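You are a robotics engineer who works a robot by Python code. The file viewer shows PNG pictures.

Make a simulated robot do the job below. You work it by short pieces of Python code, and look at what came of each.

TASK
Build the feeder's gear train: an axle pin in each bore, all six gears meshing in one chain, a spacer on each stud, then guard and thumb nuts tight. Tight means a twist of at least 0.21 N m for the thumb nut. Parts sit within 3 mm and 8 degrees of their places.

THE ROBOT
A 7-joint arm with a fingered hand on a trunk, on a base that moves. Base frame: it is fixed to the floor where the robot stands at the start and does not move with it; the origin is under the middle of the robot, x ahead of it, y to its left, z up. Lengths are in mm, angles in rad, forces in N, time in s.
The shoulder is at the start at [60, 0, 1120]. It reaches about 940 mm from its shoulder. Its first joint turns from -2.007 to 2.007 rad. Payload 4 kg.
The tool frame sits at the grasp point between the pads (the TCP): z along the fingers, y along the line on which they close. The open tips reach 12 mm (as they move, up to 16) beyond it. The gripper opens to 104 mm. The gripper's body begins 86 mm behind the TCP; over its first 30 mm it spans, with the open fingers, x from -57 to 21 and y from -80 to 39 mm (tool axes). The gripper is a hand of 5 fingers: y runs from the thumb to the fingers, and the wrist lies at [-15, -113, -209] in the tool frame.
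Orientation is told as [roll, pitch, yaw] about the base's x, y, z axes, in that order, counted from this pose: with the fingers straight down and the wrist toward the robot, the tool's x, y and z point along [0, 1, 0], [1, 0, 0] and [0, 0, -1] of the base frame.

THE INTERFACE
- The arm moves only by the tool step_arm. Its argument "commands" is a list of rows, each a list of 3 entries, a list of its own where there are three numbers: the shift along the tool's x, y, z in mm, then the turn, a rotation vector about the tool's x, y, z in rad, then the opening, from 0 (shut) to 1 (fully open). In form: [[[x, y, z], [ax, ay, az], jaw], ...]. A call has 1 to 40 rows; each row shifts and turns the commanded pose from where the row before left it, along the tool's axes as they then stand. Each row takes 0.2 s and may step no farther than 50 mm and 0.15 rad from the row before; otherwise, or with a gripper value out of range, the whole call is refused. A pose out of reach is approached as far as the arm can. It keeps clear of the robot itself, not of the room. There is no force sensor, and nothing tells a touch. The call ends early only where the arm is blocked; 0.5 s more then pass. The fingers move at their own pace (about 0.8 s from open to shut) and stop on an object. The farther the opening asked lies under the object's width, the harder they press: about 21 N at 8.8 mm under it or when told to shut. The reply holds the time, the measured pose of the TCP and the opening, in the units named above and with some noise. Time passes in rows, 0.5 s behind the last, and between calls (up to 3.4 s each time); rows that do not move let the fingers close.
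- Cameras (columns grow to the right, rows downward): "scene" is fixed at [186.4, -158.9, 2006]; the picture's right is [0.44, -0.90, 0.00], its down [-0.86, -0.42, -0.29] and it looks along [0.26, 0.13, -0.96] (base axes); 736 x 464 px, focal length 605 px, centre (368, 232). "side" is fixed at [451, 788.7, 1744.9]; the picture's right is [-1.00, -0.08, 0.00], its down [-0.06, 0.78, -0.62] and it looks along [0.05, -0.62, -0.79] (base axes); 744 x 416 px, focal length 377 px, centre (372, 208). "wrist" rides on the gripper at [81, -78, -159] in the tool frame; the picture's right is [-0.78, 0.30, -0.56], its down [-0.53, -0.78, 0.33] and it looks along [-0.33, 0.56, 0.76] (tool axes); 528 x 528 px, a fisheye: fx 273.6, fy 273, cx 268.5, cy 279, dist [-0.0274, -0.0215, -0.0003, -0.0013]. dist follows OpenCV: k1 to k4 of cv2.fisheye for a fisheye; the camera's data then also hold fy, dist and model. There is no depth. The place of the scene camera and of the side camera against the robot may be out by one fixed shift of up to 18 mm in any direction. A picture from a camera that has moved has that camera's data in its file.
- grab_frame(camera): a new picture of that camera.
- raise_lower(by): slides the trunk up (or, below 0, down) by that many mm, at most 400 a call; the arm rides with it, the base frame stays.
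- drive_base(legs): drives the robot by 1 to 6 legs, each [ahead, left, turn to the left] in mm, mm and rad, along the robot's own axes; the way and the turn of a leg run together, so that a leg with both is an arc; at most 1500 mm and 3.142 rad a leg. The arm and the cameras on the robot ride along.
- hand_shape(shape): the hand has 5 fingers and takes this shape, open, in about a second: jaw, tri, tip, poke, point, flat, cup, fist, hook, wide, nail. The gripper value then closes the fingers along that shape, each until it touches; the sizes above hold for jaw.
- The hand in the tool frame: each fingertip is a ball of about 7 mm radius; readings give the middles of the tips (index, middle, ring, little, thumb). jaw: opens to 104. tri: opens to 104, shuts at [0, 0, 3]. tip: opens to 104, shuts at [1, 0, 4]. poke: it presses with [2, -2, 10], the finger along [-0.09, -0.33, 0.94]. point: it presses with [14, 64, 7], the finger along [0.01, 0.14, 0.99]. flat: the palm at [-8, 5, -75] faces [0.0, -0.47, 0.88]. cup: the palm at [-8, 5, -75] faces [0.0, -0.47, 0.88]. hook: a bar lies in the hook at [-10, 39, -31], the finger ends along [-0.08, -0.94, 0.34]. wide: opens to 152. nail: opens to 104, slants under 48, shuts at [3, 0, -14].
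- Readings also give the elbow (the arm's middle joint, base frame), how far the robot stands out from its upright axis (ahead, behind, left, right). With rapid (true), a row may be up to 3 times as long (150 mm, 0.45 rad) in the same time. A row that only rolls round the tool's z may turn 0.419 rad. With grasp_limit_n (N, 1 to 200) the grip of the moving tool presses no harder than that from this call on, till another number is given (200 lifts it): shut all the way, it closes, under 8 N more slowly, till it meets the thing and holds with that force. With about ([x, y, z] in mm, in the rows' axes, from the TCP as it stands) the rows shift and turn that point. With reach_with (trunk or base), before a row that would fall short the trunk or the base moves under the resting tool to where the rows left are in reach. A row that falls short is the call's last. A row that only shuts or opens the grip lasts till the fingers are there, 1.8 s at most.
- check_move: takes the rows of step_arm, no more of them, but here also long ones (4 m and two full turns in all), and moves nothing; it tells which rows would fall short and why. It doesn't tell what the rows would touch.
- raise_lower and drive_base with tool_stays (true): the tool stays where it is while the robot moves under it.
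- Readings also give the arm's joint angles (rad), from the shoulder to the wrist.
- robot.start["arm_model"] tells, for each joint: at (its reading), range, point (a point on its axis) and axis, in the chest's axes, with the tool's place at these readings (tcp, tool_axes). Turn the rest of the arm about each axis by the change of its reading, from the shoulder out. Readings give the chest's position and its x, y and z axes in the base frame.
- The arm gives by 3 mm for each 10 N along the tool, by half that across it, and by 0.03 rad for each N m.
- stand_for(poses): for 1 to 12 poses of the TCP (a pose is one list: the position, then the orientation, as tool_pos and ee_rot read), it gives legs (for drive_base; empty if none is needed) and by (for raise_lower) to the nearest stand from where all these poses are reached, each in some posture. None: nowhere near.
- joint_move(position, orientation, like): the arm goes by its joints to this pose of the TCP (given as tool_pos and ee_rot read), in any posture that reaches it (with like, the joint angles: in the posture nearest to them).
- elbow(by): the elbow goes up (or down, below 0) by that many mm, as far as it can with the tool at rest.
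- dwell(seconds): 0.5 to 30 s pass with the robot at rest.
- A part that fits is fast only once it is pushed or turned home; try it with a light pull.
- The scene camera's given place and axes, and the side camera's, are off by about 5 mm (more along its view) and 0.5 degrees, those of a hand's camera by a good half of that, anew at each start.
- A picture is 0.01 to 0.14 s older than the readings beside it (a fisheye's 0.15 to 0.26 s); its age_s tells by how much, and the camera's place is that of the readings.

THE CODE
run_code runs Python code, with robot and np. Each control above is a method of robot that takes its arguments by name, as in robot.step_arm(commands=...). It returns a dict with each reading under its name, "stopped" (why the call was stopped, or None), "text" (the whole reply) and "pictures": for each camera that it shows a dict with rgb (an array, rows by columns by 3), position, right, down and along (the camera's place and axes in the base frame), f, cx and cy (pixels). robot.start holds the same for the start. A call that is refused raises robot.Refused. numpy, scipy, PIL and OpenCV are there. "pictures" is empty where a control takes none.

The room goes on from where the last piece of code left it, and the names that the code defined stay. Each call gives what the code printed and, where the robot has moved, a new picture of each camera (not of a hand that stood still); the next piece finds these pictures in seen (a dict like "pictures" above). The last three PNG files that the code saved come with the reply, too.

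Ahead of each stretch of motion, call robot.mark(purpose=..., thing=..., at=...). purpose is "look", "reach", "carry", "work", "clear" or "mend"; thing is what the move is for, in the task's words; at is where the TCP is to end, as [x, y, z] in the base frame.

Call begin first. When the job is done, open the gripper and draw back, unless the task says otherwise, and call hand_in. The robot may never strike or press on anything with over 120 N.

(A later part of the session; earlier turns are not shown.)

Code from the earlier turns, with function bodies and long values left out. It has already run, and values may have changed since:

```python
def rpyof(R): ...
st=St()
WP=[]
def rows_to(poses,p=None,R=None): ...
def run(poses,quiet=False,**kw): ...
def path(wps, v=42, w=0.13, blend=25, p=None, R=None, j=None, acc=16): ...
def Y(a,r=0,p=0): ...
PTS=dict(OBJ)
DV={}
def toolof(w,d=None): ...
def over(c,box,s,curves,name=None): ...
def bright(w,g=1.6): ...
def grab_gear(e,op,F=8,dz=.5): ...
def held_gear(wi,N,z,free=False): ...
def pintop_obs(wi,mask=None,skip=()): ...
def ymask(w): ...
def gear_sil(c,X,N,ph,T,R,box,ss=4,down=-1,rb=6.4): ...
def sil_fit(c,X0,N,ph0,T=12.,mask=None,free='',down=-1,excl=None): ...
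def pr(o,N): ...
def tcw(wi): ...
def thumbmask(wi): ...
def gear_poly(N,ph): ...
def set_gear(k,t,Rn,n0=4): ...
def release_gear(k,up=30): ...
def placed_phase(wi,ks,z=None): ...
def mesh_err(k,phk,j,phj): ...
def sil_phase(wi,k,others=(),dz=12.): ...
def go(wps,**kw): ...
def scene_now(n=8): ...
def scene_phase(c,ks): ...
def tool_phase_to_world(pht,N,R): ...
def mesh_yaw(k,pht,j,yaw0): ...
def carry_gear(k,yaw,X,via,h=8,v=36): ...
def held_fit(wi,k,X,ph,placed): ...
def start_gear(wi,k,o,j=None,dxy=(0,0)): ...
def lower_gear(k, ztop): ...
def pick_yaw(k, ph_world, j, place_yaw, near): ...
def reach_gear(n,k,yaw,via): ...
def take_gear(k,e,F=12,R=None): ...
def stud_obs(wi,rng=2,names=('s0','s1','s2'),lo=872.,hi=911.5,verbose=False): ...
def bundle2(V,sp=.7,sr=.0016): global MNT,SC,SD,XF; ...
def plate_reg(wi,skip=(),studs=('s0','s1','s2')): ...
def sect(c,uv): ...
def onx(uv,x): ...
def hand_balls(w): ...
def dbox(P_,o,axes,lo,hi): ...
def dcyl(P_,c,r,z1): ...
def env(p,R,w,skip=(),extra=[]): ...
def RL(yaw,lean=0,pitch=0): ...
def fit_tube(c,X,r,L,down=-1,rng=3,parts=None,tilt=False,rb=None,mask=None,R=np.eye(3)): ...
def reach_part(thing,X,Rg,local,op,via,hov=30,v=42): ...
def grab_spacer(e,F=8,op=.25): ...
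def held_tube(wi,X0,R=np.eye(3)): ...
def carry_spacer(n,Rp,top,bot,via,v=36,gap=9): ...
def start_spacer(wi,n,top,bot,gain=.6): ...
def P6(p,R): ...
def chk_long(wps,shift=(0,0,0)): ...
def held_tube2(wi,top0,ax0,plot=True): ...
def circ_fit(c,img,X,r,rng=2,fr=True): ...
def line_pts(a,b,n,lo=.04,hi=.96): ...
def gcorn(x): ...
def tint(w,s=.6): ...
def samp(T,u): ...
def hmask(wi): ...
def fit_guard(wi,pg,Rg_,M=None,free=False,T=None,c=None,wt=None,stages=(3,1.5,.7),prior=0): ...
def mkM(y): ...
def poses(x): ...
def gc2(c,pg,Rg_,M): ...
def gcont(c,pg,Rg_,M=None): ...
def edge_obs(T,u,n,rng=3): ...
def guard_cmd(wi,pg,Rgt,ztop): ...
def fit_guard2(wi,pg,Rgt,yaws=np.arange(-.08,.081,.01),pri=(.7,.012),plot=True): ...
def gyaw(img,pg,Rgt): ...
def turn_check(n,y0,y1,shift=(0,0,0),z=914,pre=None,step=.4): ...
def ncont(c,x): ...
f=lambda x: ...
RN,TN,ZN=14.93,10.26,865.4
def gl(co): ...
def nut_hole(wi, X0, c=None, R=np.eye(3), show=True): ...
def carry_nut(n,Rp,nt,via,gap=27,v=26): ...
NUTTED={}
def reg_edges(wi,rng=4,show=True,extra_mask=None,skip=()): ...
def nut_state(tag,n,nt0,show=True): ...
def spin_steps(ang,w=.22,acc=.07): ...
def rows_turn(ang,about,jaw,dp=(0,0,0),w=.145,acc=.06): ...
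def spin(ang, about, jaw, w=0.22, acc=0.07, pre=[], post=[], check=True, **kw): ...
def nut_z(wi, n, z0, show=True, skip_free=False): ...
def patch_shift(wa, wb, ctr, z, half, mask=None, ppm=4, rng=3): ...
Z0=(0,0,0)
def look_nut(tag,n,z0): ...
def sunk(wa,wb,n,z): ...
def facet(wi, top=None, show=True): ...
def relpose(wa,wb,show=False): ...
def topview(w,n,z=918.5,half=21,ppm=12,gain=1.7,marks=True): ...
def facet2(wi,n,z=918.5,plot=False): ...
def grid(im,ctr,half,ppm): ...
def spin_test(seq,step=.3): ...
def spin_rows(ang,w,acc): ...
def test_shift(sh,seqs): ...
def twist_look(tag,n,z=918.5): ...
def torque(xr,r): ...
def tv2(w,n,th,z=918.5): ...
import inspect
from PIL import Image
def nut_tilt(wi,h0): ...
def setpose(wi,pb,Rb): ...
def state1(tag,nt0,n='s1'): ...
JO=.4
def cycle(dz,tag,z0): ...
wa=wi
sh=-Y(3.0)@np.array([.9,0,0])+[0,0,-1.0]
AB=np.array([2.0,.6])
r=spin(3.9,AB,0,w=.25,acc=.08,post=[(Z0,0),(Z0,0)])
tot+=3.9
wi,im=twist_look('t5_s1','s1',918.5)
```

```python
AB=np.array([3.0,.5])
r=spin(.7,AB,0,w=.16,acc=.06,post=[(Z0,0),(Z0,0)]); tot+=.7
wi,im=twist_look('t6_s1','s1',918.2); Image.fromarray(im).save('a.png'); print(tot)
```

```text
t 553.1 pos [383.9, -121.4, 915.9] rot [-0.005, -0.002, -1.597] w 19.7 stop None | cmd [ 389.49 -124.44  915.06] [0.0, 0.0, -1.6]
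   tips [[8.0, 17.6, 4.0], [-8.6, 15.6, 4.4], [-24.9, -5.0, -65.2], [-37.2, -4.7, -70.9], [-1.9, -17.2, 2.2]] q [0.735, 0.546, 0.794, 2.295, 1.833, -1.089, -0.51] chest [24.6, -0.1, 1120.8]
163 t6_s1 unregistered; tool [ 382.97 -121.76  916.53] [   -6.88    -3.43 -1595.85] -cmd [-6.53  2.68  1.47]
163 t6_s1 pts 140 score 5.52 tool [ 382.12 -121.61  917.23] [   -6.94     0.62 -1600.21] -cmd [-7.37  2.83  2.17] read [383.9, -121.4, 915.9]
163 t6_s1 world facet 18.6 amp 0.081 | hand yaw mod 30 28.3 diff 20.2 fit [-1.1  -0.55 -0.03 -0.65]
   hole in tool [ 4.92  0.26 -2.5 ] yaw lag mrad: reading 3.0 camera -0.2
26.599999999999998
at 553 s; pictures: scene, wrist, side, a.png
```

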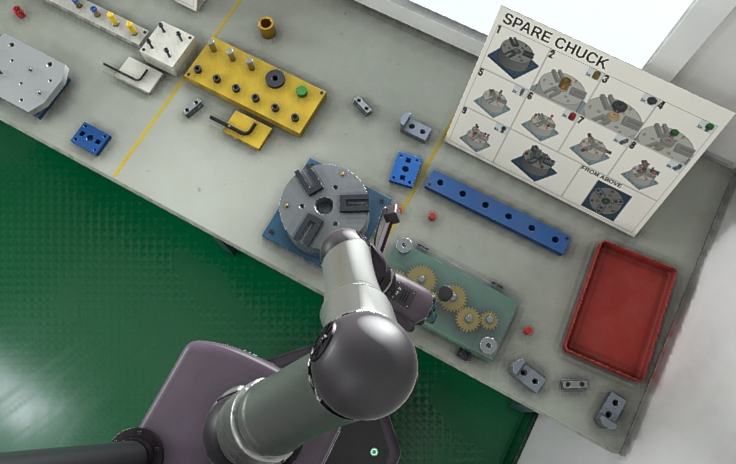

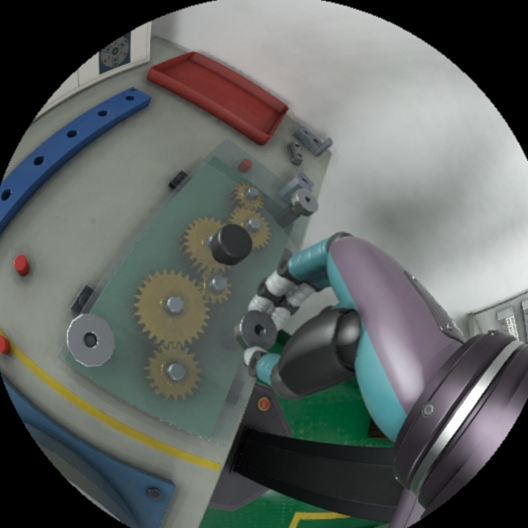

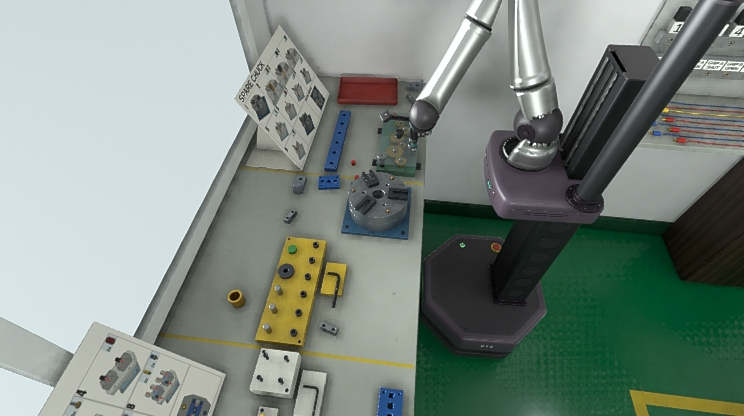

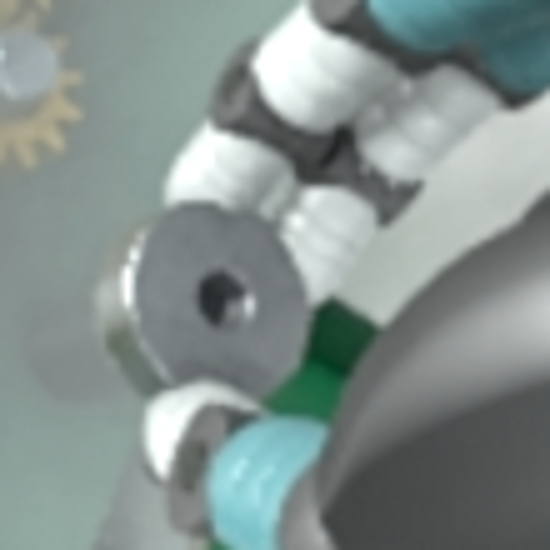

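```python
wa=wi; r=run([(st.p,st.R,j) for j in (.3,JO,JO,JO)])
wi,im=twist_look('open_s1','s1',918.2); Image.fromarray(im).save('a.png')
xr=relpose(wa,wi); torque(xr,np.array([4.3,.3]))
c=tcw(wi); t1,b1,im2=fit_tube(c,[3.5,.5,-2.3],14.6,TN-1,down=1,parts=[('t',-180,170,36),('b',10,170,14)]); print(t1); Image.fromarray(im2).save('b.png')
```

```text
t 555.3 pos [384.5, -121.0, 916.0] rot [-0.005, -0.001, -1.599] w 39.8 stop None | cmd [ 389.49 -124.44  915.06] [0.0, 0.0, -1.6]
   tips [[8.8, 28.6, 3.8], [-9.8, 26.9, 3.6], [-25.0, -6.6, -56.3], [-37.2, -8.0, -61.8], [0.4, -28.5, 3.0]] q [0.737, 0.545, 0.796, 2.292, 1.836, -1.089, -0.511] chest [24.9, 0.2, 1120.3]
164 open_s1 unregistered; tool [ 385.25 -120.81  917.52] [   -4.85    -1.55 -1599.01] -cmd [-4.24  3.63  2.46]
164 open_s1 pts 140 score 5.45 tool [ 383.56 -120.45  917.86] [   -5.66     2.9  -1601.36] -cmd [-5.93  3.99  2.8 ] read [384.5, -121.0, 916.0]
164 open_s1 world facet 16.2 amp 0.113 | hand yaw mod 30 28.3 diff 17.9 fit [-1.44 -0.15  0.15 -0.08]
   hole in tool [ 3.73  1.28 -2.5 ] yaw lag mrad: reading 1.0 camera -1.4
rel 163 164 n 200 med 0.12 shift beyond cmd [1.38 1.16 0.4 ] rot beyond cmd (mrad) [ 1.27 -1.46 -1.76]
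hand torque 0.059 side force [-9.  8.] about the stud 0.096
[ 2.19  1.13 -2.3 ]
at 555 s; pictures: scene, wrist, side, a.png, b.png
```

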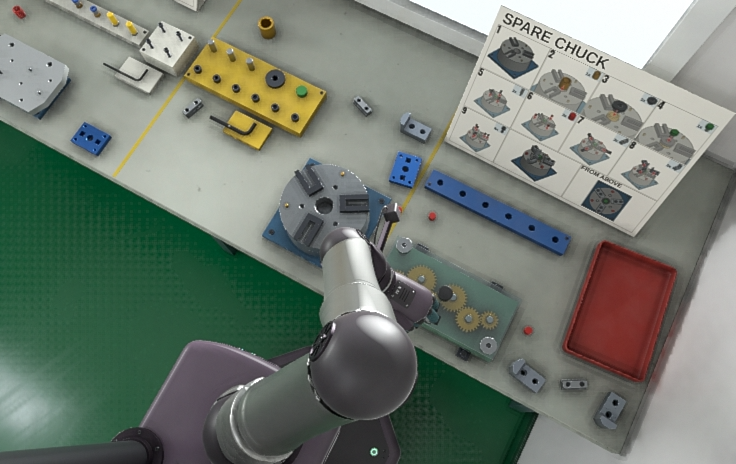

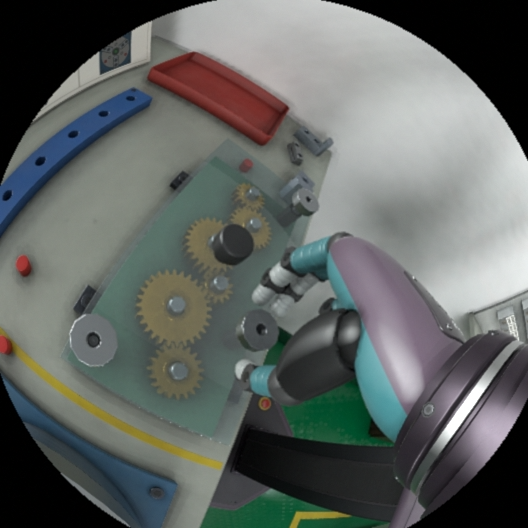

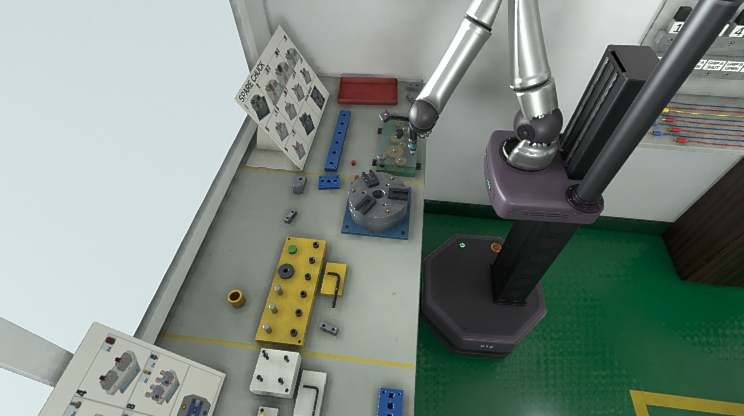

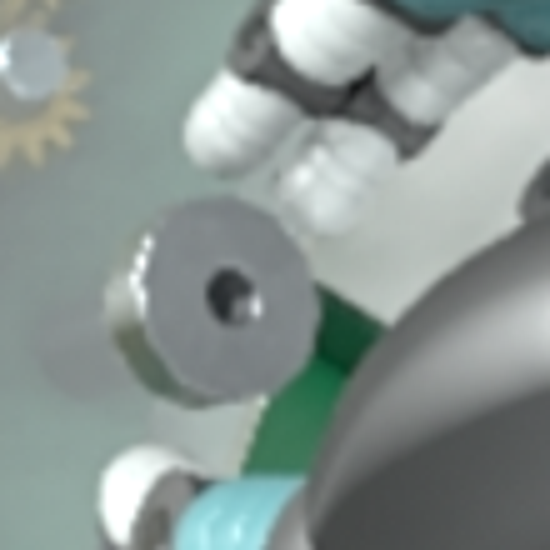

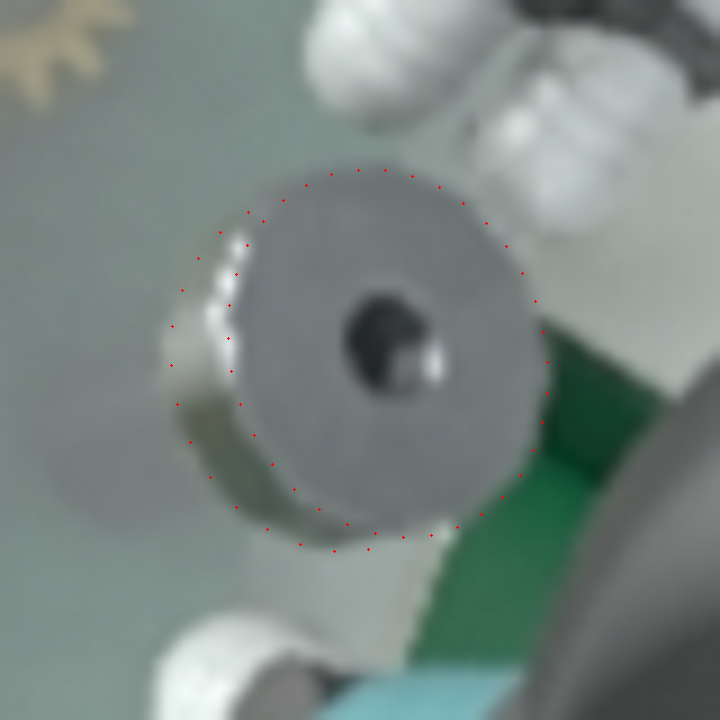

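```python
ims=[]
for i in (145,146,147,148,149,161,162,163,164):
    c=tcw(i); h,_=nut_hole(i,[2,1,-2.3],c); t1,b1,im2=fit_tube(c,[2,.5,-2.3],14.6,TN-1,down=1,parts=[('t',-180,170,36),('b',10,170,14)],mask=None)
    f=WP[i]['read']['fingertips']; print(i,WP[i]['tag'],'hole',h[:2],'rim',t1[:2],f[0],f[1],f[4],WP[i]['read']['tool_pos'][2])
    ims.append(over(bright(c,1.5),(220,280,310,380),5,[]))
Image.fromarray(np.vstack([np.hstack(ims[k:k+3]) for k in (0,3,6)])).save('a.png')
```

```text
145 t8_s2 hole [-4.12 -0.38] rim [-1.89  3.29] [8.0, 12.4, 2.5] [-8.1, 19.4, 4.4] [9.2, -11.6, 1.2] 916.8
146 open_s2 hole [1.13 0.3 ] rim [0.26 0.61] [8.6, 30.1, 3.8] [-8.7, 29.9, 4.8] [-0.2, -30.8, 3.1] 916.4
147 g6_s2 hole [ 3.35 -0.26] rim [1.84 0.15] [8.3, 17.7, 4.7] [-8.8, 15.9, 3.5] [-0.1, -19.0, 2.8] 916.3
148 t9_s2 hole [ 1.47 -1.03] rim [ 1.07 -0.18] [8.4, 15.7, 4.7] [-8.7, 16.2, 4.3] [-6.5, -18.8, 2.3] 916.8
149 open2_s2 hole [ 2.23 -0.76] rim [1.37 0.22] [7.6, 28.1, 4.0] [-9.7, 28.9, 4.4] [-0.2, -30.2, 2.7] 917.2
161 g5_s1 hole [2.3 0.5] rim [1.92 0.24] [10.2, 17.9, 4.0] [-10.3, 15.3, 3.2] [0.6, -18.6, 1.5] 915.8
162 t5_s1 hole [4.14 0.28] rim [ 3.22 -0.38] [9.2, 17.0, 3.9] [-8.4, 15.3, 3.1] [-0.6, -18.8, 1.8] 915.7
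163 t6_s1 hole [4.83 0.34] rim [ 3.52 -0.16] [8.0, 17.6, 4.0] [-8.6, 15.6, 4.4] [-1.9, -17.2, 2.2] 915.9
164 open_s1 hole [3.64 1.39] rim [2.19 1.13] [8.8, 28.6, 3.8] [-9.8, 26.9, 3.6] [0.4, -28.5, 3.0] 916.0
at 555 s; pictures: a.png
```

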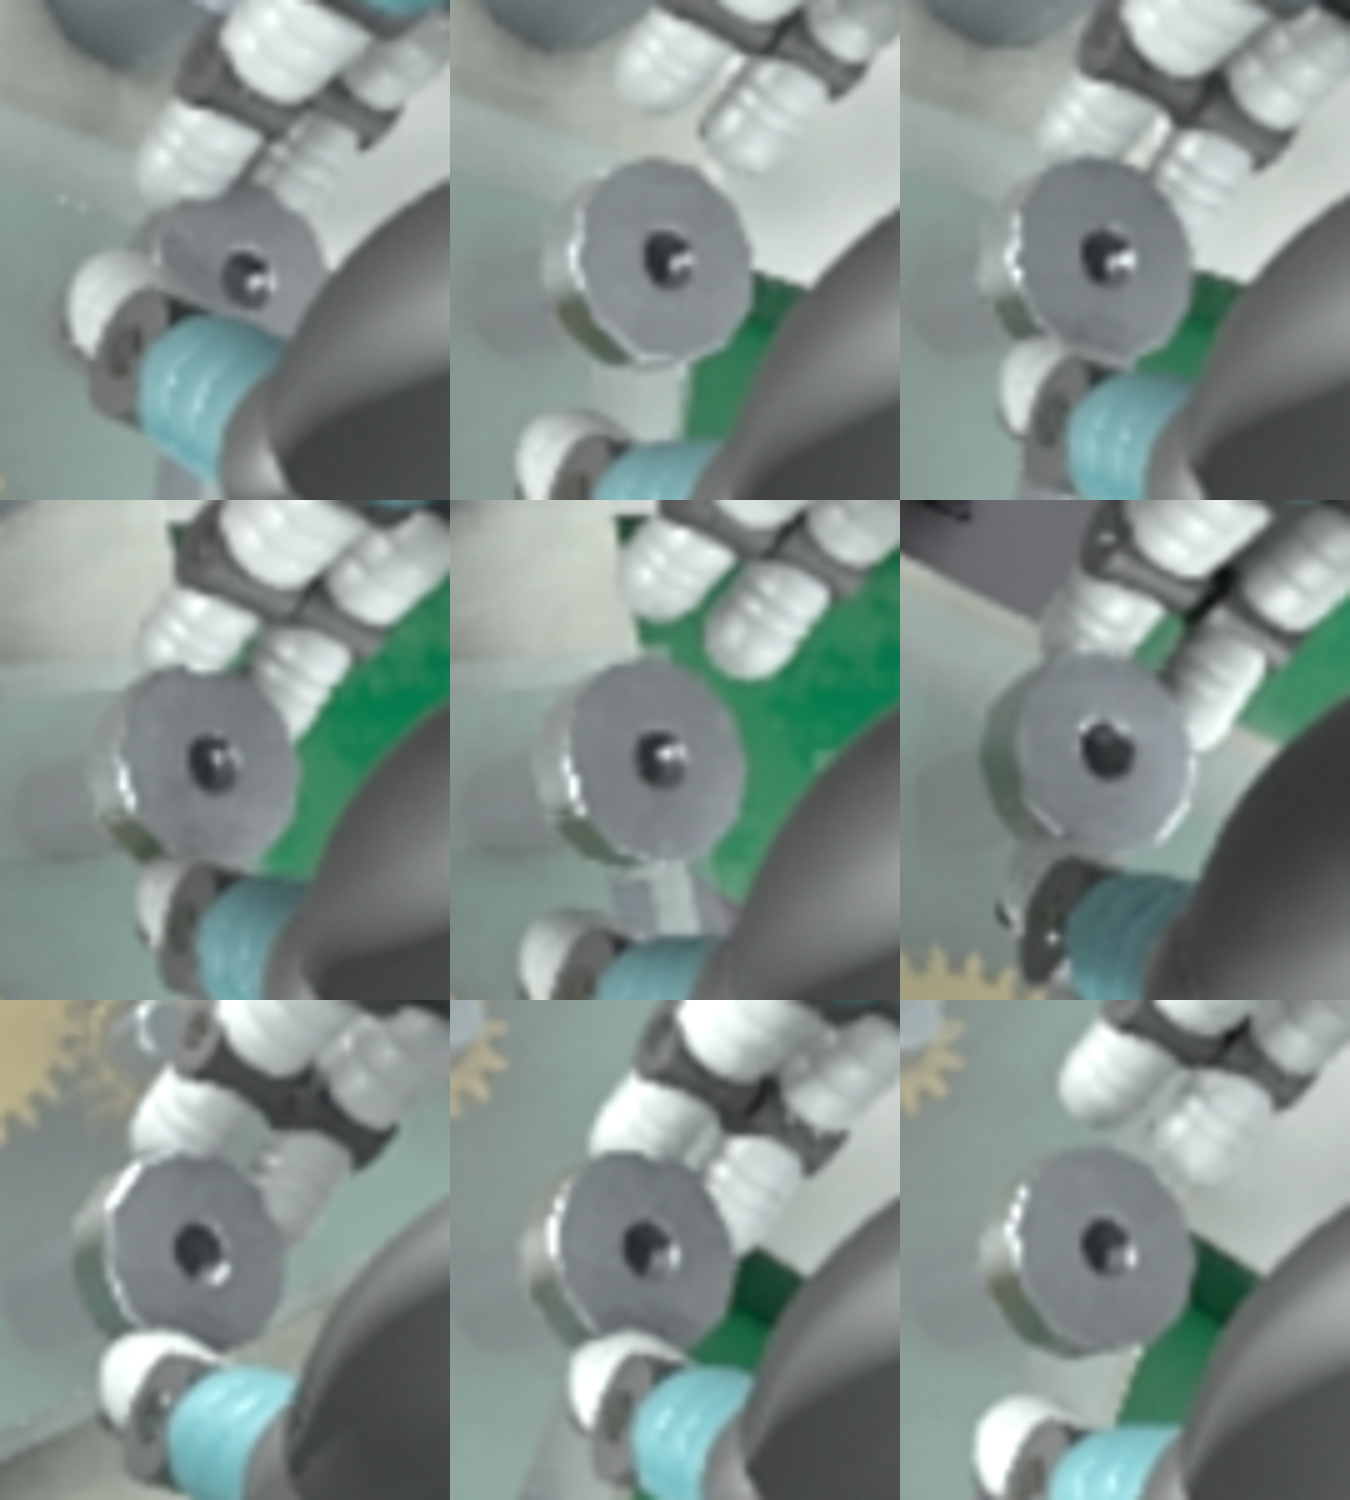

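```python
wo=wi; AB=np.array([1.7,.2]); sh=st.R@np.array([.5,.9,0])+[0,0,-.2]
r=spin(.4,AB,0,w=.08,acc=.04,pre=[(sh,JO),(Z0,.33),(Z0,0),(Z0,0),(Z0,0)],post=[(Z0,0),(Z0,0)],grasp_limit_n=200); tot+=.4
wi,im=twist_look('t7_s1','s1',918.2); Image.fromarray(im).save('a.png')
t1,b1,im2=fit_tube(tcw(wi),[2,.5,-2.3],14.6,TN-1,down=1,parts=[('t',-180,170,36),('b',10,170,14)]); print(t1)
```

```text
t 558.7 pos [385.4, -121.7, 916.0] rot [-0.004, -0.004, -1.987] w 18.8 stop None | cmd [ 390.2  -124.71  914.86] [0.0, 0.0, -2.0]
   tips [[10.4, 16.4, 3.3], [-9.1, 16.4, 3.7], [-25.2, -4.5, -66.2], [-37.4, -4.2, -71.5], [-4.2, -17.6, 2.9]] q [0.682, 0.621, 0.756, 2.147, 2.07, -1.237, -0.353] chest [25.4, -0.1, 1120.3]
165 t7_s1 unregistered; tool [ 386.28 -123.04  915.93] [   -4.97    -4.19 -1987.38] -cmd [-3.92  1.67  1.07]
165 t7_s1 pts 148 score 5.47 tool [ 384.8  -121.07  917.12] [   -6.14     0.88 -1991.96] -cmd [-5.4   3.64  2.27] read [385.4, -121.7, 916.0]
165 t7_s1 world facet 10.4 amp 0.065 | hand yaw mod 30 5.4 diff 5.0 fit [-1.03 -0.09  0.1  -0.28]
   hole in tool [ 2.78 -0.03 -2.5 ] yaw lag mrad: reading 13.0 camera 8.0
[ 1.37  0.53 -2.3 ]
at 559 s; pictures: scene, wrist, side, a.png
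```

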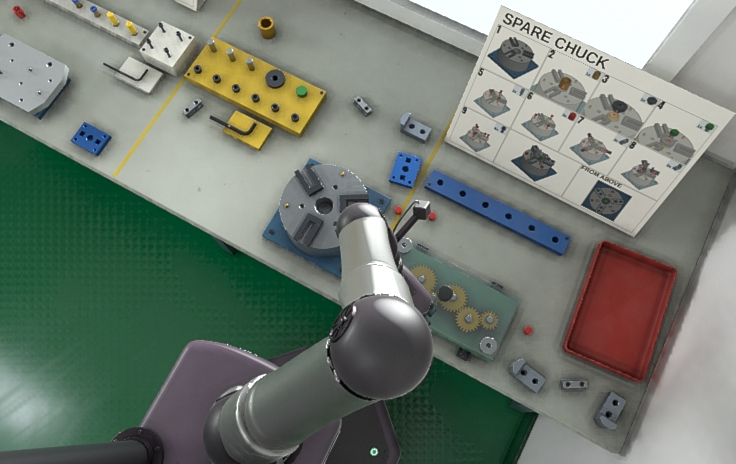

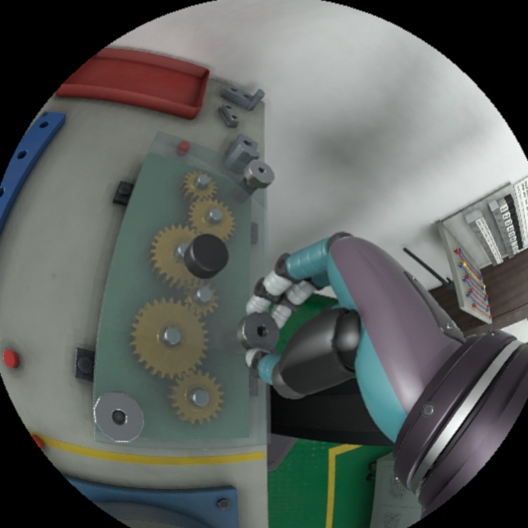

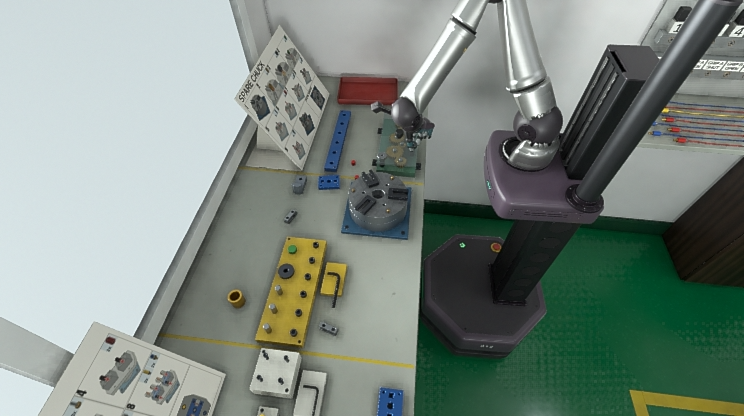

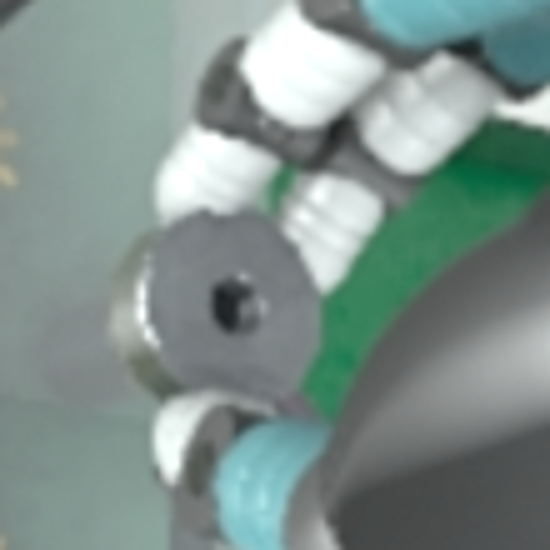

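```python
r=spin(.07,AB,0,w=.04,acc=.04,post=[(Z0,0),(Z0,0)]); tot+=.07
wa,im1=twist_look('t8_s1','s1',918.2)
t1,b1,_=fit_tube(tcw(wa),[2,.5,-2.3],14.6,TN-1,down=1,parts=[('t',-180,170,36),('b',10,170,14)]); print(t1)
r=run([(st.p,st.R,j) for j in (.3,JO,JO,JO)])
wi,im2=twist_look('open2_s1','s1',918.2); Image.fromarray(np.hstack([im1,im2])).save('a.png')
xr=relpose(wa,wi); torque(xr,t1[:2])
```

```text
t 560.2 pos [385.2, -121.6, 916.3] rot [-0.003, -0.005, -2.058] w 18.4 stop None | cmd [ 390.26 -124.61  914.86] [0.0, 0.0, -2.07]
   tips [[8.2, 17.4, 3.8], [-8.9, 16.4, 3.5], [-25.5, -3.8, -64.7], [-37.4, -4.2, -71.5], [-3.1, -17.2, 3.2]] q [0.679, 0.632, 0.749, 2.122, 2.108, -1.26, -0.325] chest [25.1, 0.2, 1120.3]
166 t8_s1 unregistered; tool [ 385.97 -122.46  915.87] [   -6.65    -5.43 -2058.06] -cmd [-4.29  2.15  1.01]
166 t8_s1 pts 150 score 5.5 tool [ 384.42 -121.06  916.87] [   -6.96    -1.05 -2062.82] -cmd [-5.84  3.55  2.01] read [385.2, -121.6, 916.3]
166 t8_s1 world facet 8.4 amp 0.106 | hand yaw mod 30 1.4 diff 7.0 fit [-1.05 -0.13 -0.01 -0.49]
   hole in tool [ 3.19 -0.1  -2.5 ] yaw lag mrad: reading 12.0 camera 7.2
[ 2.42  0.07 -2.3 ]
t 562.0 pos [385.4, -121.6, 916.5] rot [-0.007, -0.004, -2.066] w 41.6 stop None | cmd [ 390.26 -124.61  914.86] [0.0, 0.0, -2.07]
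   tips [[7.7, 28.6, 3.8], [-9.3, 28.1, 3.9], [-25.1, -6.8, -55.4], [-35.8, -8.5, -62.6], [-0.3, -29.2, 2.7]] q [0.679, 0.634, 0.749, 2.117, 2.115, -1.264, -0.323] chest [25.1, 0.2, 1120.3]
167 open2_s1 unregistered; tool [ 386.63 -121.2   916.28] [   -7.8     -4.35 -2066.5 ] -cmd [-3.63  3.41  1.42]
167 open2_s1 pts 149 score 5.59 tool [ 384.71 -121.14  917.22] [  -10.36    -2.01 -2070.44] -cmd [-5.55  3.47  2.36] read [385.4, -121.6, 916.5]
167 open2_s1 world facet 5.3 amp 0.112 | hand yaw mod 30 1.4 diff 3.9 fit [-1.23 -0.27  0.14 -0.44]
   hole in tool [ 2.78 -0.1  -2.5 ] yaw lag mrad: reading 4.0 camera -0.4
rel 166 167 n 181 med 0.13 shift beyond cmd [ 0.24 -0.11  0.2 ] rot beyond cmd (mrad) [ 0.09  0.13 -8.54]
hand torque 0.285 side force [-1.7  0.1] about the stud 0.285
at 562 s; pictures: scene, wrist, side, a.png
```

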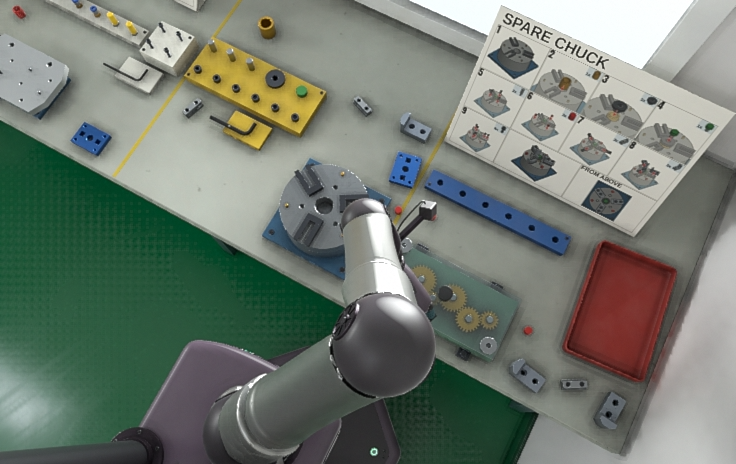

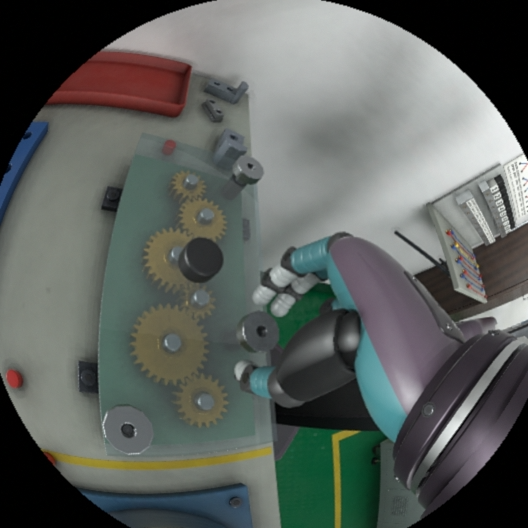

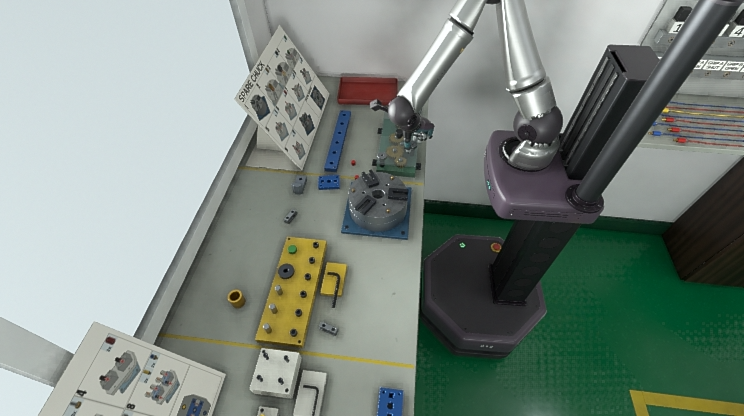

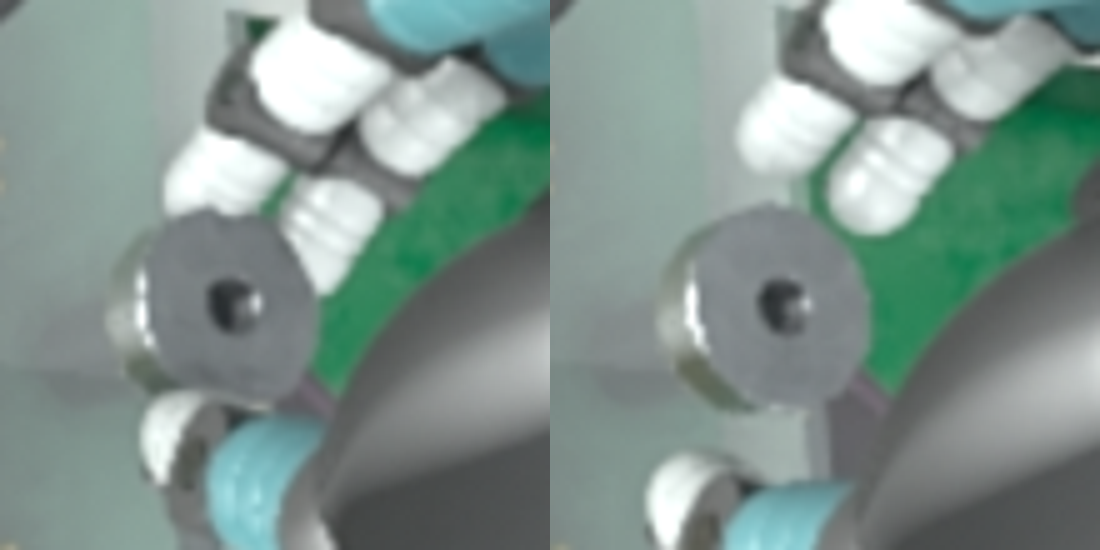

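```python
NUTTED.add('s1'); Rk=st.R.copy()
for a,b in ((120,121),(124,125),(148,149)):
    xr=relpose(a,b); p_,R_=toolof(WP[a],DV[a]); n='s0' if a<130 else 's2'; rr_=R_.T@(np.r_[PTS['m'+n][:2],p_[2]]-p_); st.R=WP[a]['cmd'][1]; print(rr_); torque(xr,rr_[:2])
st.R=Rk
for i in range(119,130): 
    f=WP[i]['read']; print(i,WP[i]['tag'],'lag',round(((f['ee_rot'][2]-rpyof(WP[i]['cmd'][1])[2]+np.pi)%(2*np.pi)-np.pi)*1000,1),round(rpyof(WP[i]['cmd'][1])[2],2),f['fingertips'][4],f['gripper_width'])
```

```text
Traceback (most recent call last):
  File "code195", line 2, in <module>
    NUTTED.add('s1'); Rk=st.R.copy()
    ^^^^^^^^^^
AttributeError: 'dict' object has no attribute 'add'
at 562 s; pictures: none, as the robot has not moved
```

```python
print(NUTTED); NUTTED['s1']=918.; Rk=st.R.copy()
try:
    for a,b in ((120,121),(124,125),(148,149)):
        xr=relpose(a,b); p_,R_=toolof(WP[a],DV[a]); n='s0' if a<130 else 's2'; rr_=R_.T@(np.r_[PTS['m'+n][:2],p_[2]]-p_); st.R=WP[a]['cmd'][1]; print(rr_); torque(xr,rr_[:2])
finally: st.R=Rk
for i in range(119,130): 
    f=WP[i]['read']; print(i,WP[i]['tag'],'lag',round(((f['ee_rot'][2]-rpyof(WP[i]['cmd'][1])[2]+np.pi)%(2*np.pi)-np.pi)*1000,1),round(rpyof(WP[i]['cmd'][1])[2],2),f['fingertips'][4],f['gripper_width'])
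```

```text
{'s0': 918.5, 's2': 918.5}
rel 120 121 n 138 med 0.17 shift beyond cmd [ 5.08 -3.05 -0.11] rot beyond cmd (mrad) [ -6.3  -10.81  -0.48]
[ 6.3  -3.66 -0.05]
hand torque 0.016 side force [-27.8  28. ] about the stud 0.091
rel 124 125 n 207 med 0.11 shift beyond cmd [1.03 3.19 0.5 ] rot beyond cmd (mrad) [ 0.09  0.71 -8.76]
[-4.92  1.5  -0.01]
hand torque 0.292 side force [22.2  2.3] about the stud 0.247
rel 148 149 n 183 med 0.1 shift beyond cmd [-0.27  0.67  0.35] rot beyond cmd (mrad) [ 1.84 -0.76 -8.67]
[ 2.53 -0.33 -0.02]
hand torque 0.289 side force [4.2 2.4] about the stud 0.297
119 t6_s0 lag 1.0 0.3 [-0.6, -18.2, 2.1] 18.7
120 t7_s0 lag -7.0 -2.9 [-9.7, -1.6, -2.8] 9.3
121 open_s0 lag -3.0 -2.9 [0.5, -30.5, 3.8] 42.8
122 gt_s0 lag -3.0 -2.9 [0.1, -17.3, 1.7] 22.1
123 tw1_s0 lag 4.0 -3.1 [-3.1, -17.1, 1.7] 20.4
124 tw2_s0 lag 6.8 2.93 [6.9, -12.7, 2.6] 19.1
125 open2_s0 lag -0.2 2.93 [1.3, -30.1, 2.6] 43.8
126 open3_s0 lag -4.0 -2.75 [1.3, -30.1, 2.6] 43.9
127 g6_s0 lag -4.0 -2.75 [1.0, -18.9, 2.6] 19.6
128 pull_s0 lag -3.0 -2.75 [1.0, -18.9, 2.6] 19.0
129 pull2_s0 lag -5.0 -2.75 [0.7, -13.0, 1.8] 15.4
at 562 s; pictures: none, as the robot has not moved
```

```python
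S0=np.r_[PTS['ms0'][:2],0]; t=np.r_[(S0+[5.9,-3.0,0]-st.R@np.array([1.7,.2,0]))[:2],914.9]; p0=st.p.copy()
ps=path([(p0+[0,0,31],None,None),(t+[0,0,31],None,None),(t,None,None)],v=20,blend=9,acc=6); ps+=[ps[-1]]*2
EX2=[('chuck',(483,106,0),90,945),('gknob',(431,-170,0),15,926),('nut0',(480.4,-63,0),15,918.5),('nut1',(385.9,-122.5,0),15,918.5)]
lag=np.array([-6,3.1,1.5]); cl=[env(P_+lag,Rr,41.6,skip=('n1','sp0','sp1','knob'),extra=EX2) for P_,Rr,j in ps]; print(cl)
assert min(c_[0] for c_ in cl)>3
rr_=robot.check_move(commands=rows_to(ps)+[[[0,0,0],[0,0,.25],0]]*3); assert 'every row' in rr_['text'],rr_['text']
robot.mark(purpose='reach',thing='thumb nut',at=[float(v) for v in t])
r=run(ps)
wo,im=twist_look('at_s0','s0',918.2); Image.fromarray(im).save('a.png')
t1,b1,im2=fit_tube(tcw(wo),[2,.5,-2.3],14.6,TN-1,down=1,parts=[('t',-180,170,36),('b',10,170,14)]); print(t1); Image.fromarray(im2).save('b.png')
```

```text
[(np.float64(5.5), 'nut1'), (np.float64(10.2), 'nut1'), (np.float64(18.3), 'nut1'), (np.float64(17.3), 'nut1'), (np.float64(17.4), 'nut1'), (np.float64(20.6), 'nut0'), (np.float64(17.9), 'nut0'), (np.float64(18.9), 'nut0'), (np.float64(10.3), 'nut0'), (np.float64(5.6), 'nut0'), (np.float64(5.6), 'nut0'), (np.float64(5.6), 'nut0'), (np.float64(5.6), 'nut0')]
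t 564.7 pos [479.6, -60.8, 916.5] rot [-0.007, -0.004, -2.066] w 41.9 stop None | cmd [484.93 -65.06 914.9 ] [0.0, 0.0, -2.07]
   tips [[7.7, 28.6, 3.8], [-9.3, 28.1, 3.9], [-25.1, -6.8, -55.4], [-35.8, -8.5, -62.6], [-0.3, -29.2, 2.7]] q [0.459, 0.82, 0.754, 1.787, 2.157, -1.452, -0.314] chest [26.2, 0.9, 1120.4]
168 at_s0 unregistered; tool [481.62 -62.08 914.97] [   -6.69    -5.42 -2066.04] -cmd [-3.31  2.97  0.07]
168 at_s0 pts 96 score 4.96 tool [477.34 -61.78 916.06] [   -7.58    -6.77 -2070.53] -cmd [-7.58  3.28  1.16] read [479.6, -60.8, 916.5]
168 at_s0 world facet 12.3 amp 0.053 | hand yaw mod 30 1.4 diff 11.0 fit [-1.37 -1.45 -0.02 -0.49]
   hole in tool [ 4.47  0.35 -2.5 ] yaw lag mrad: reading 4.0 camera -0.5
[ 3.    1.39 -2.3 ]
at 565 s; pictures: scene, wrist, side, a.png, b.png
```

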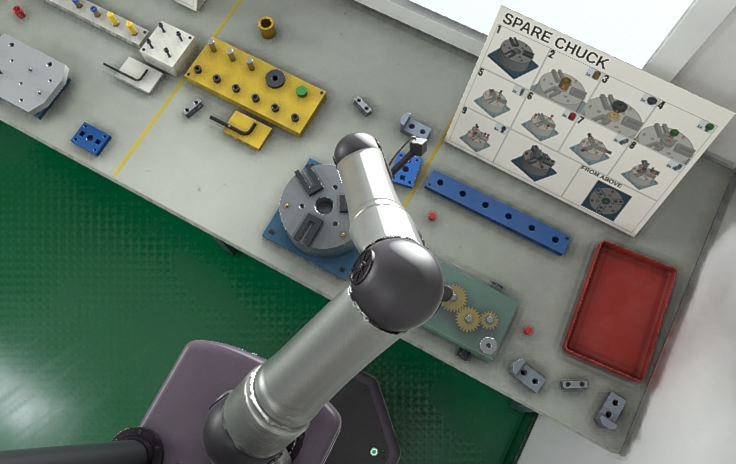

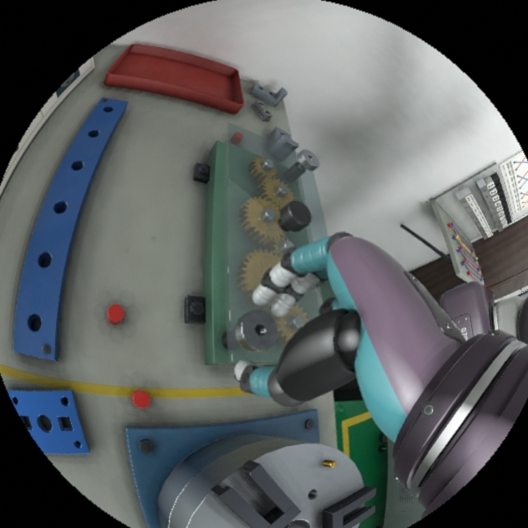

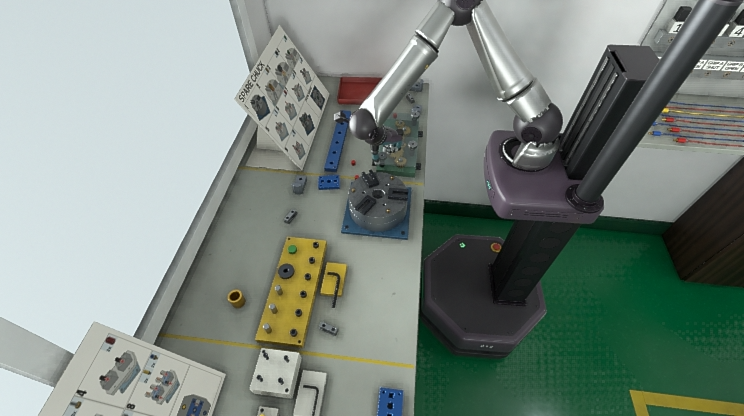

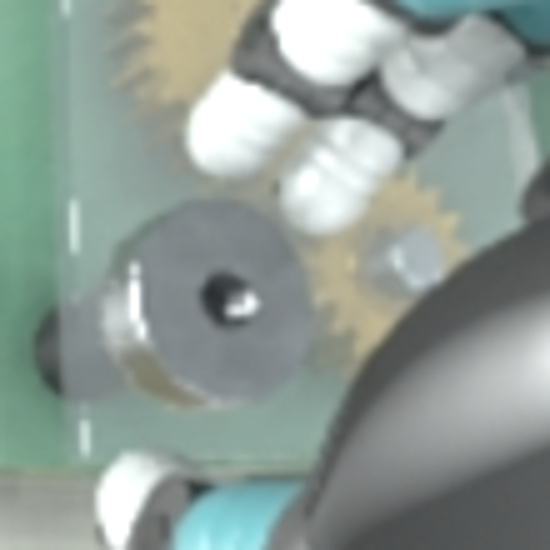

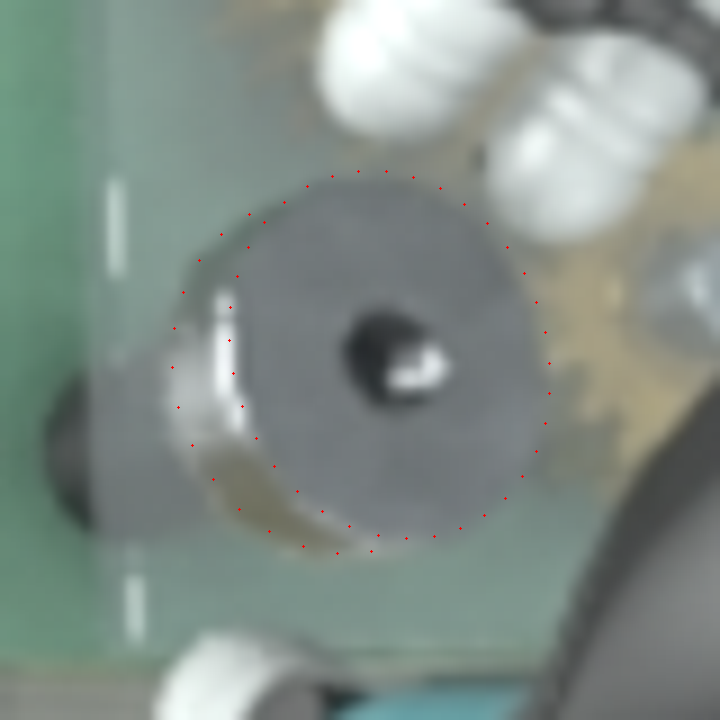

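```python
robot.mark(purpose='work',thing='thumb nut',at=[float(v) for v in st.p])
sh=st.R@np.array([1.4,.8,0])
r=spin(.42,AB,0,w=.08,acc=.04,pre=[(sh,JO),(Z0,.33),(Z0,0),(Z0,0),(Z0,0)],post=[(Z0,0),(Z0,0)],grasp_limit_n=200)
wa,im1=twist_look('t9_s0','s0',918.2); Image.fromarray(im1).save('a.png')
t1,b1,im2=fit_tube(tcw(wa),[2,.5,-2.3],14.6,TN-1,down=1,parts=[('t',-180,170,36),('b',10,170,14)]); print(t1)
```

```text
t 568.8 pos [480.5, -63.9, 915.8] rot [-0.003, -0.009, -2.482] w 19.5 stop None | cmd [486.3  -65.95 914.9 ] [0.0, 0.0, -2.49]
   tips [[8.4, 16.8, 4.1], [-7.9, 17.9, 2.6], [-24.9, -4.4, -64.6], [-36.2, -6.5, -69.8], [-1.8, -18.1, 1.5]] q [0.459, 0.876, 0.712, 1.642, 2.363, -1.543, -0.103] chest [26.0, 0.9, 1120.4]
169 t9_s0 unregistered; tool [479.07 -63.88 916.8 ] [   -1.47    -8.63 -2479.91] -cmd [-7.23  2.07  1.9 ]
169 t9_s0 pts 140 score 5.05 tool [479.24 -62.06 915.74] [   -0.98    -8.67 -2483.23] -cmd [-7.05  3.89  0.84] read [480.5, -63.9, 915.8]
169 t9_s0 world facet 20.4 amp 0.088 | hand yaw mod 30 7.3 diff 13.1 fit [-1.03  0.07 -0.07 -0.71]
   hole in tool [ 2.   -0.94 -2.5 ] yaw lag mrad: reading 8.0 camera 6.8
[ 1.19 -0.02 -2.3 ]
at 569 s; pictures: scene, wrist, side, a.png
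```

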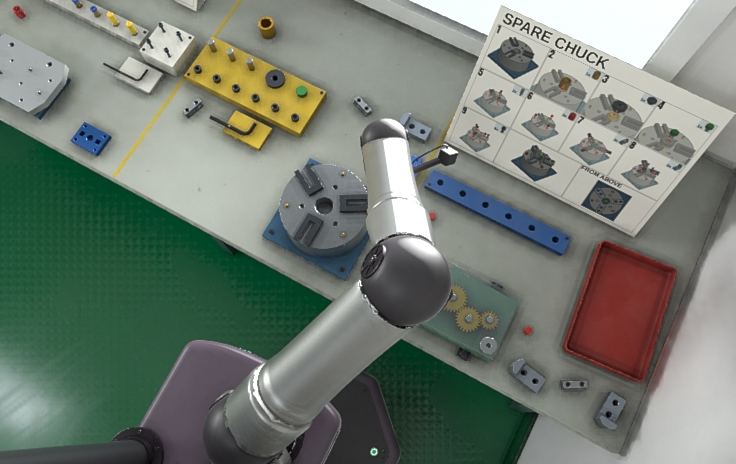

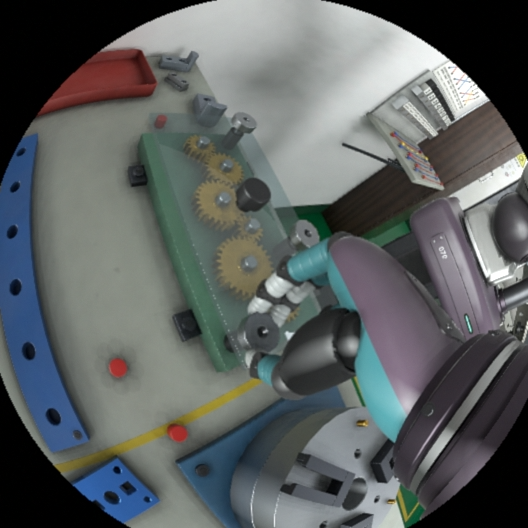

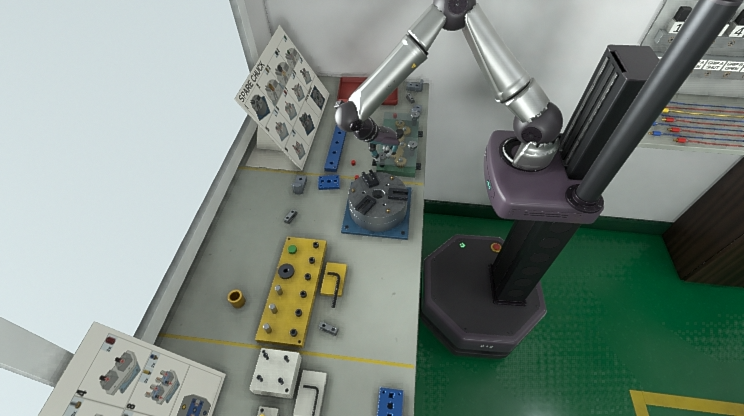

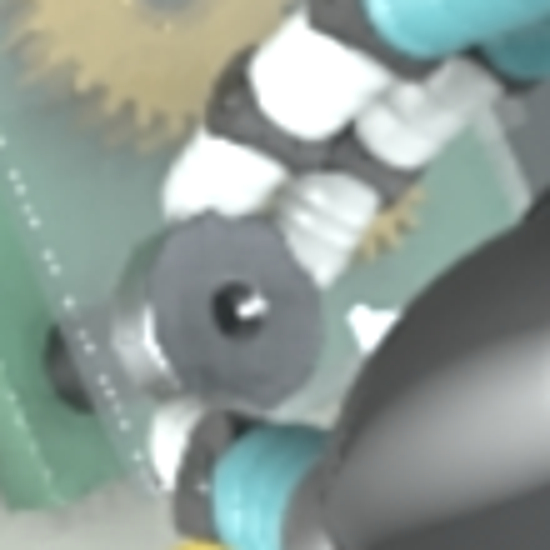

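```python
ims=[]
for i in (121,125,126,129,168,169):
    th=facet2(i,'s0',918.2); ims.append(tv2(i,'s0',th,918.2) if False else tv2(WP[i] if False else i,'s0',th,918.2))
Image.fromarray(np.clip(np.vstack([np.hstack(ims[:3]),np.hstack(ims[3:])]).astype(float)*1.0,0,255).astype(np.uint8)).save('a.png')
```

```text
121 open_s0 world facet 19.8 amp 0.05 | hand yaw mod 30 13.8 diff 6.0 fit [-0.89  0.06  0.03 -0.35]
125 open2_s0 world facet 19.5 amp 0.059 | hand yaw mod 30 18.1 diff 1.4 fit [-0.71  0.54  0.12 -0.46]
126 open3_s0 world facet 16.9 amp 0.062 | hand yaw mod 30 22.4 diff 24.5 fit [-1.81  0.68  0.06 -0.41]
129 pull2_s0 world facet 13.2 amp 0.045 | hand yaw mod 30 22.4 diff 20.7 fit [ 0.48  0.4  -0.05 -0.76]
168 at_s0 world facet 12.3 amp 0.053 | hand yaw mod 30 1.4 diff 11.0 fit [-1.37 -1.45 -0.02 -0.49]
169 t9_s0 world facet 20.4 amp 0.088 | hand yaw mod 30 7.3 diff 13.1 fit [-1.03  0.07 -0.07 -0.71]
at 569 s; pictures: a.png
```

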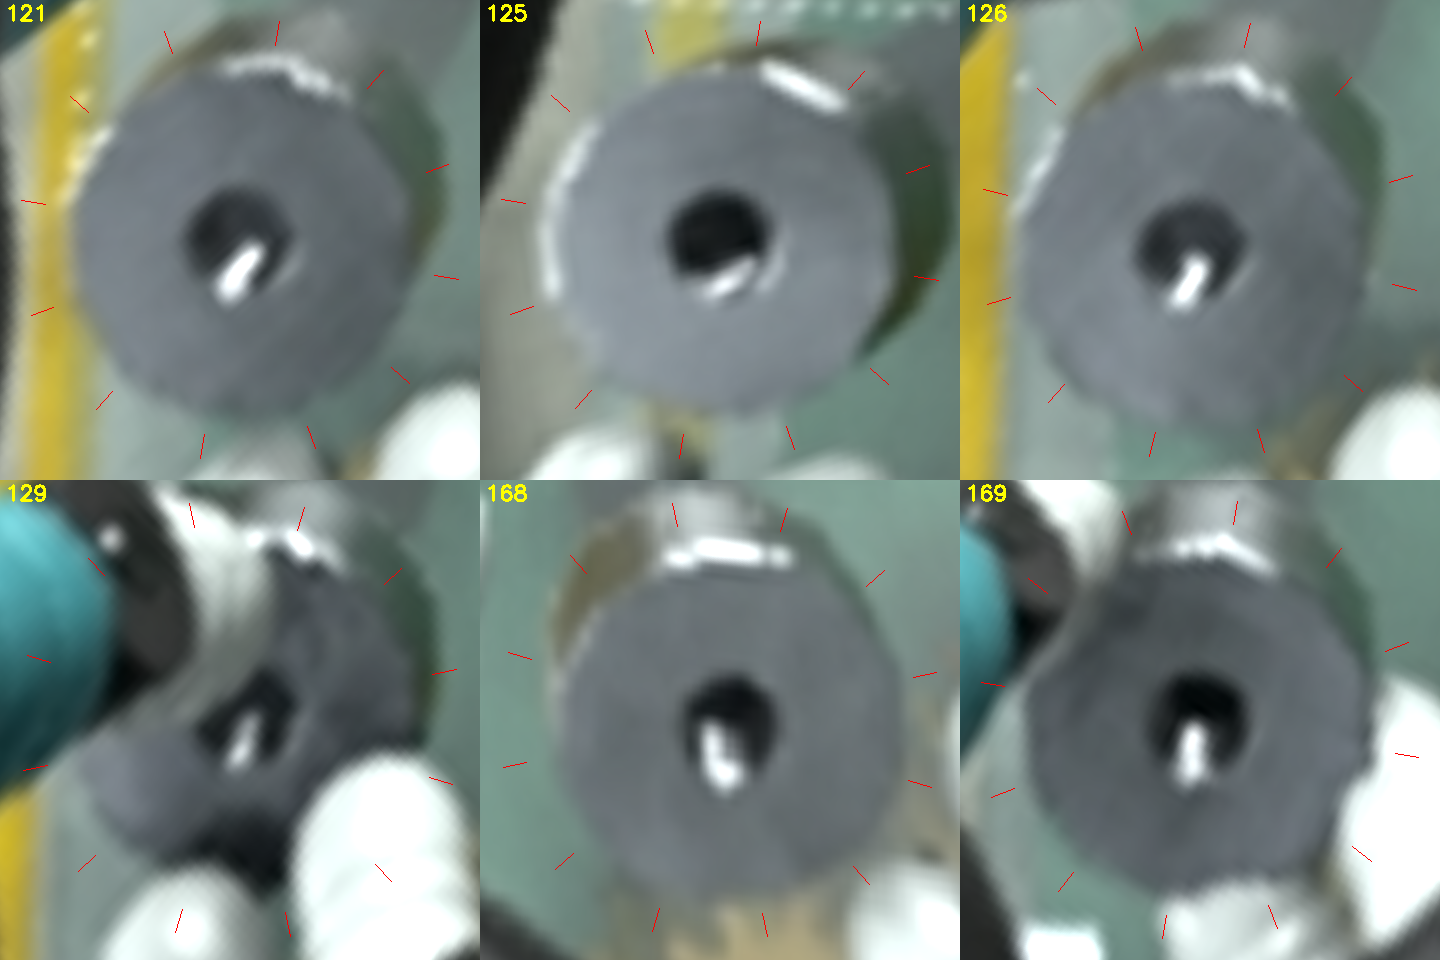

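```python
r=spin(.1,AB,0,w=.04,acc=.04,post=[(Z0,0),(Z0,0)])
wa,im1=twist_look('t10_s0','s0',918.2); Image.fromarray(im1).save('a.png')
t1,b1,_=fit_tube(tcw(wa),[2,.5,-2.3],14.6,TN-1,down=1,parts=[('t',-180,170,36),('b',10,170,14)]); print(t1)
xr=relpose(169,wa)
```

```text
t 570.1 pos [480.0, -62.5, 916.0] rot [-0.002, -0.007, -2.58] w 19.6 stop None | cmd [486.45 -65.87 914.9 ] [0.0, 0.0, -2.59]
   tips [[8.4, 16.8, 4.1], [-7.6, 16.5, 3.3], [-24.9, -4.4, -64.6], [-36.2, -6.5, -69.8], [-1.8, -18.1, 1.5]] q [0.464, 0.887, 0.703, 1.614, 2.414, -1.555, -0.051] chest [26.0, 1.1, 1120.4]
170 t10_s0 unregistered; tool [480.51 -61.52 915.78] [   -3.75    -6.06 -2579.68] -cmd [-5.94  4.35  0.88]
170 t10_s0 pts 139 score 5.08 tool [479.09 -61.46 915.64] [   -3.2     -6.7  -2583.17] -cmd [-7.36  4.4   0.74] read [480.0, -62.5, 916.0]
170 t10_s0 world facet 17.4 amp 0.084 | hand yaw mod 30 1.6 diff 15.8 fit [-0.73 -0.08  0.02 -0.74]
   hole in tool [ 2.36 -0.91 -2.5 ] yaw lag mrad: reading 10.0 camera 6.8
[ 1.84  0.31 -2.3 ]
rel 169 170 n 130 med 0.35 shift beyond cmd [-0.85  0.7  -0.15] rot beyond cmd (mrad) [ 0.52 -2.39  5.32]
at 570 s; pictures: scene, wrist, side, a.png
```

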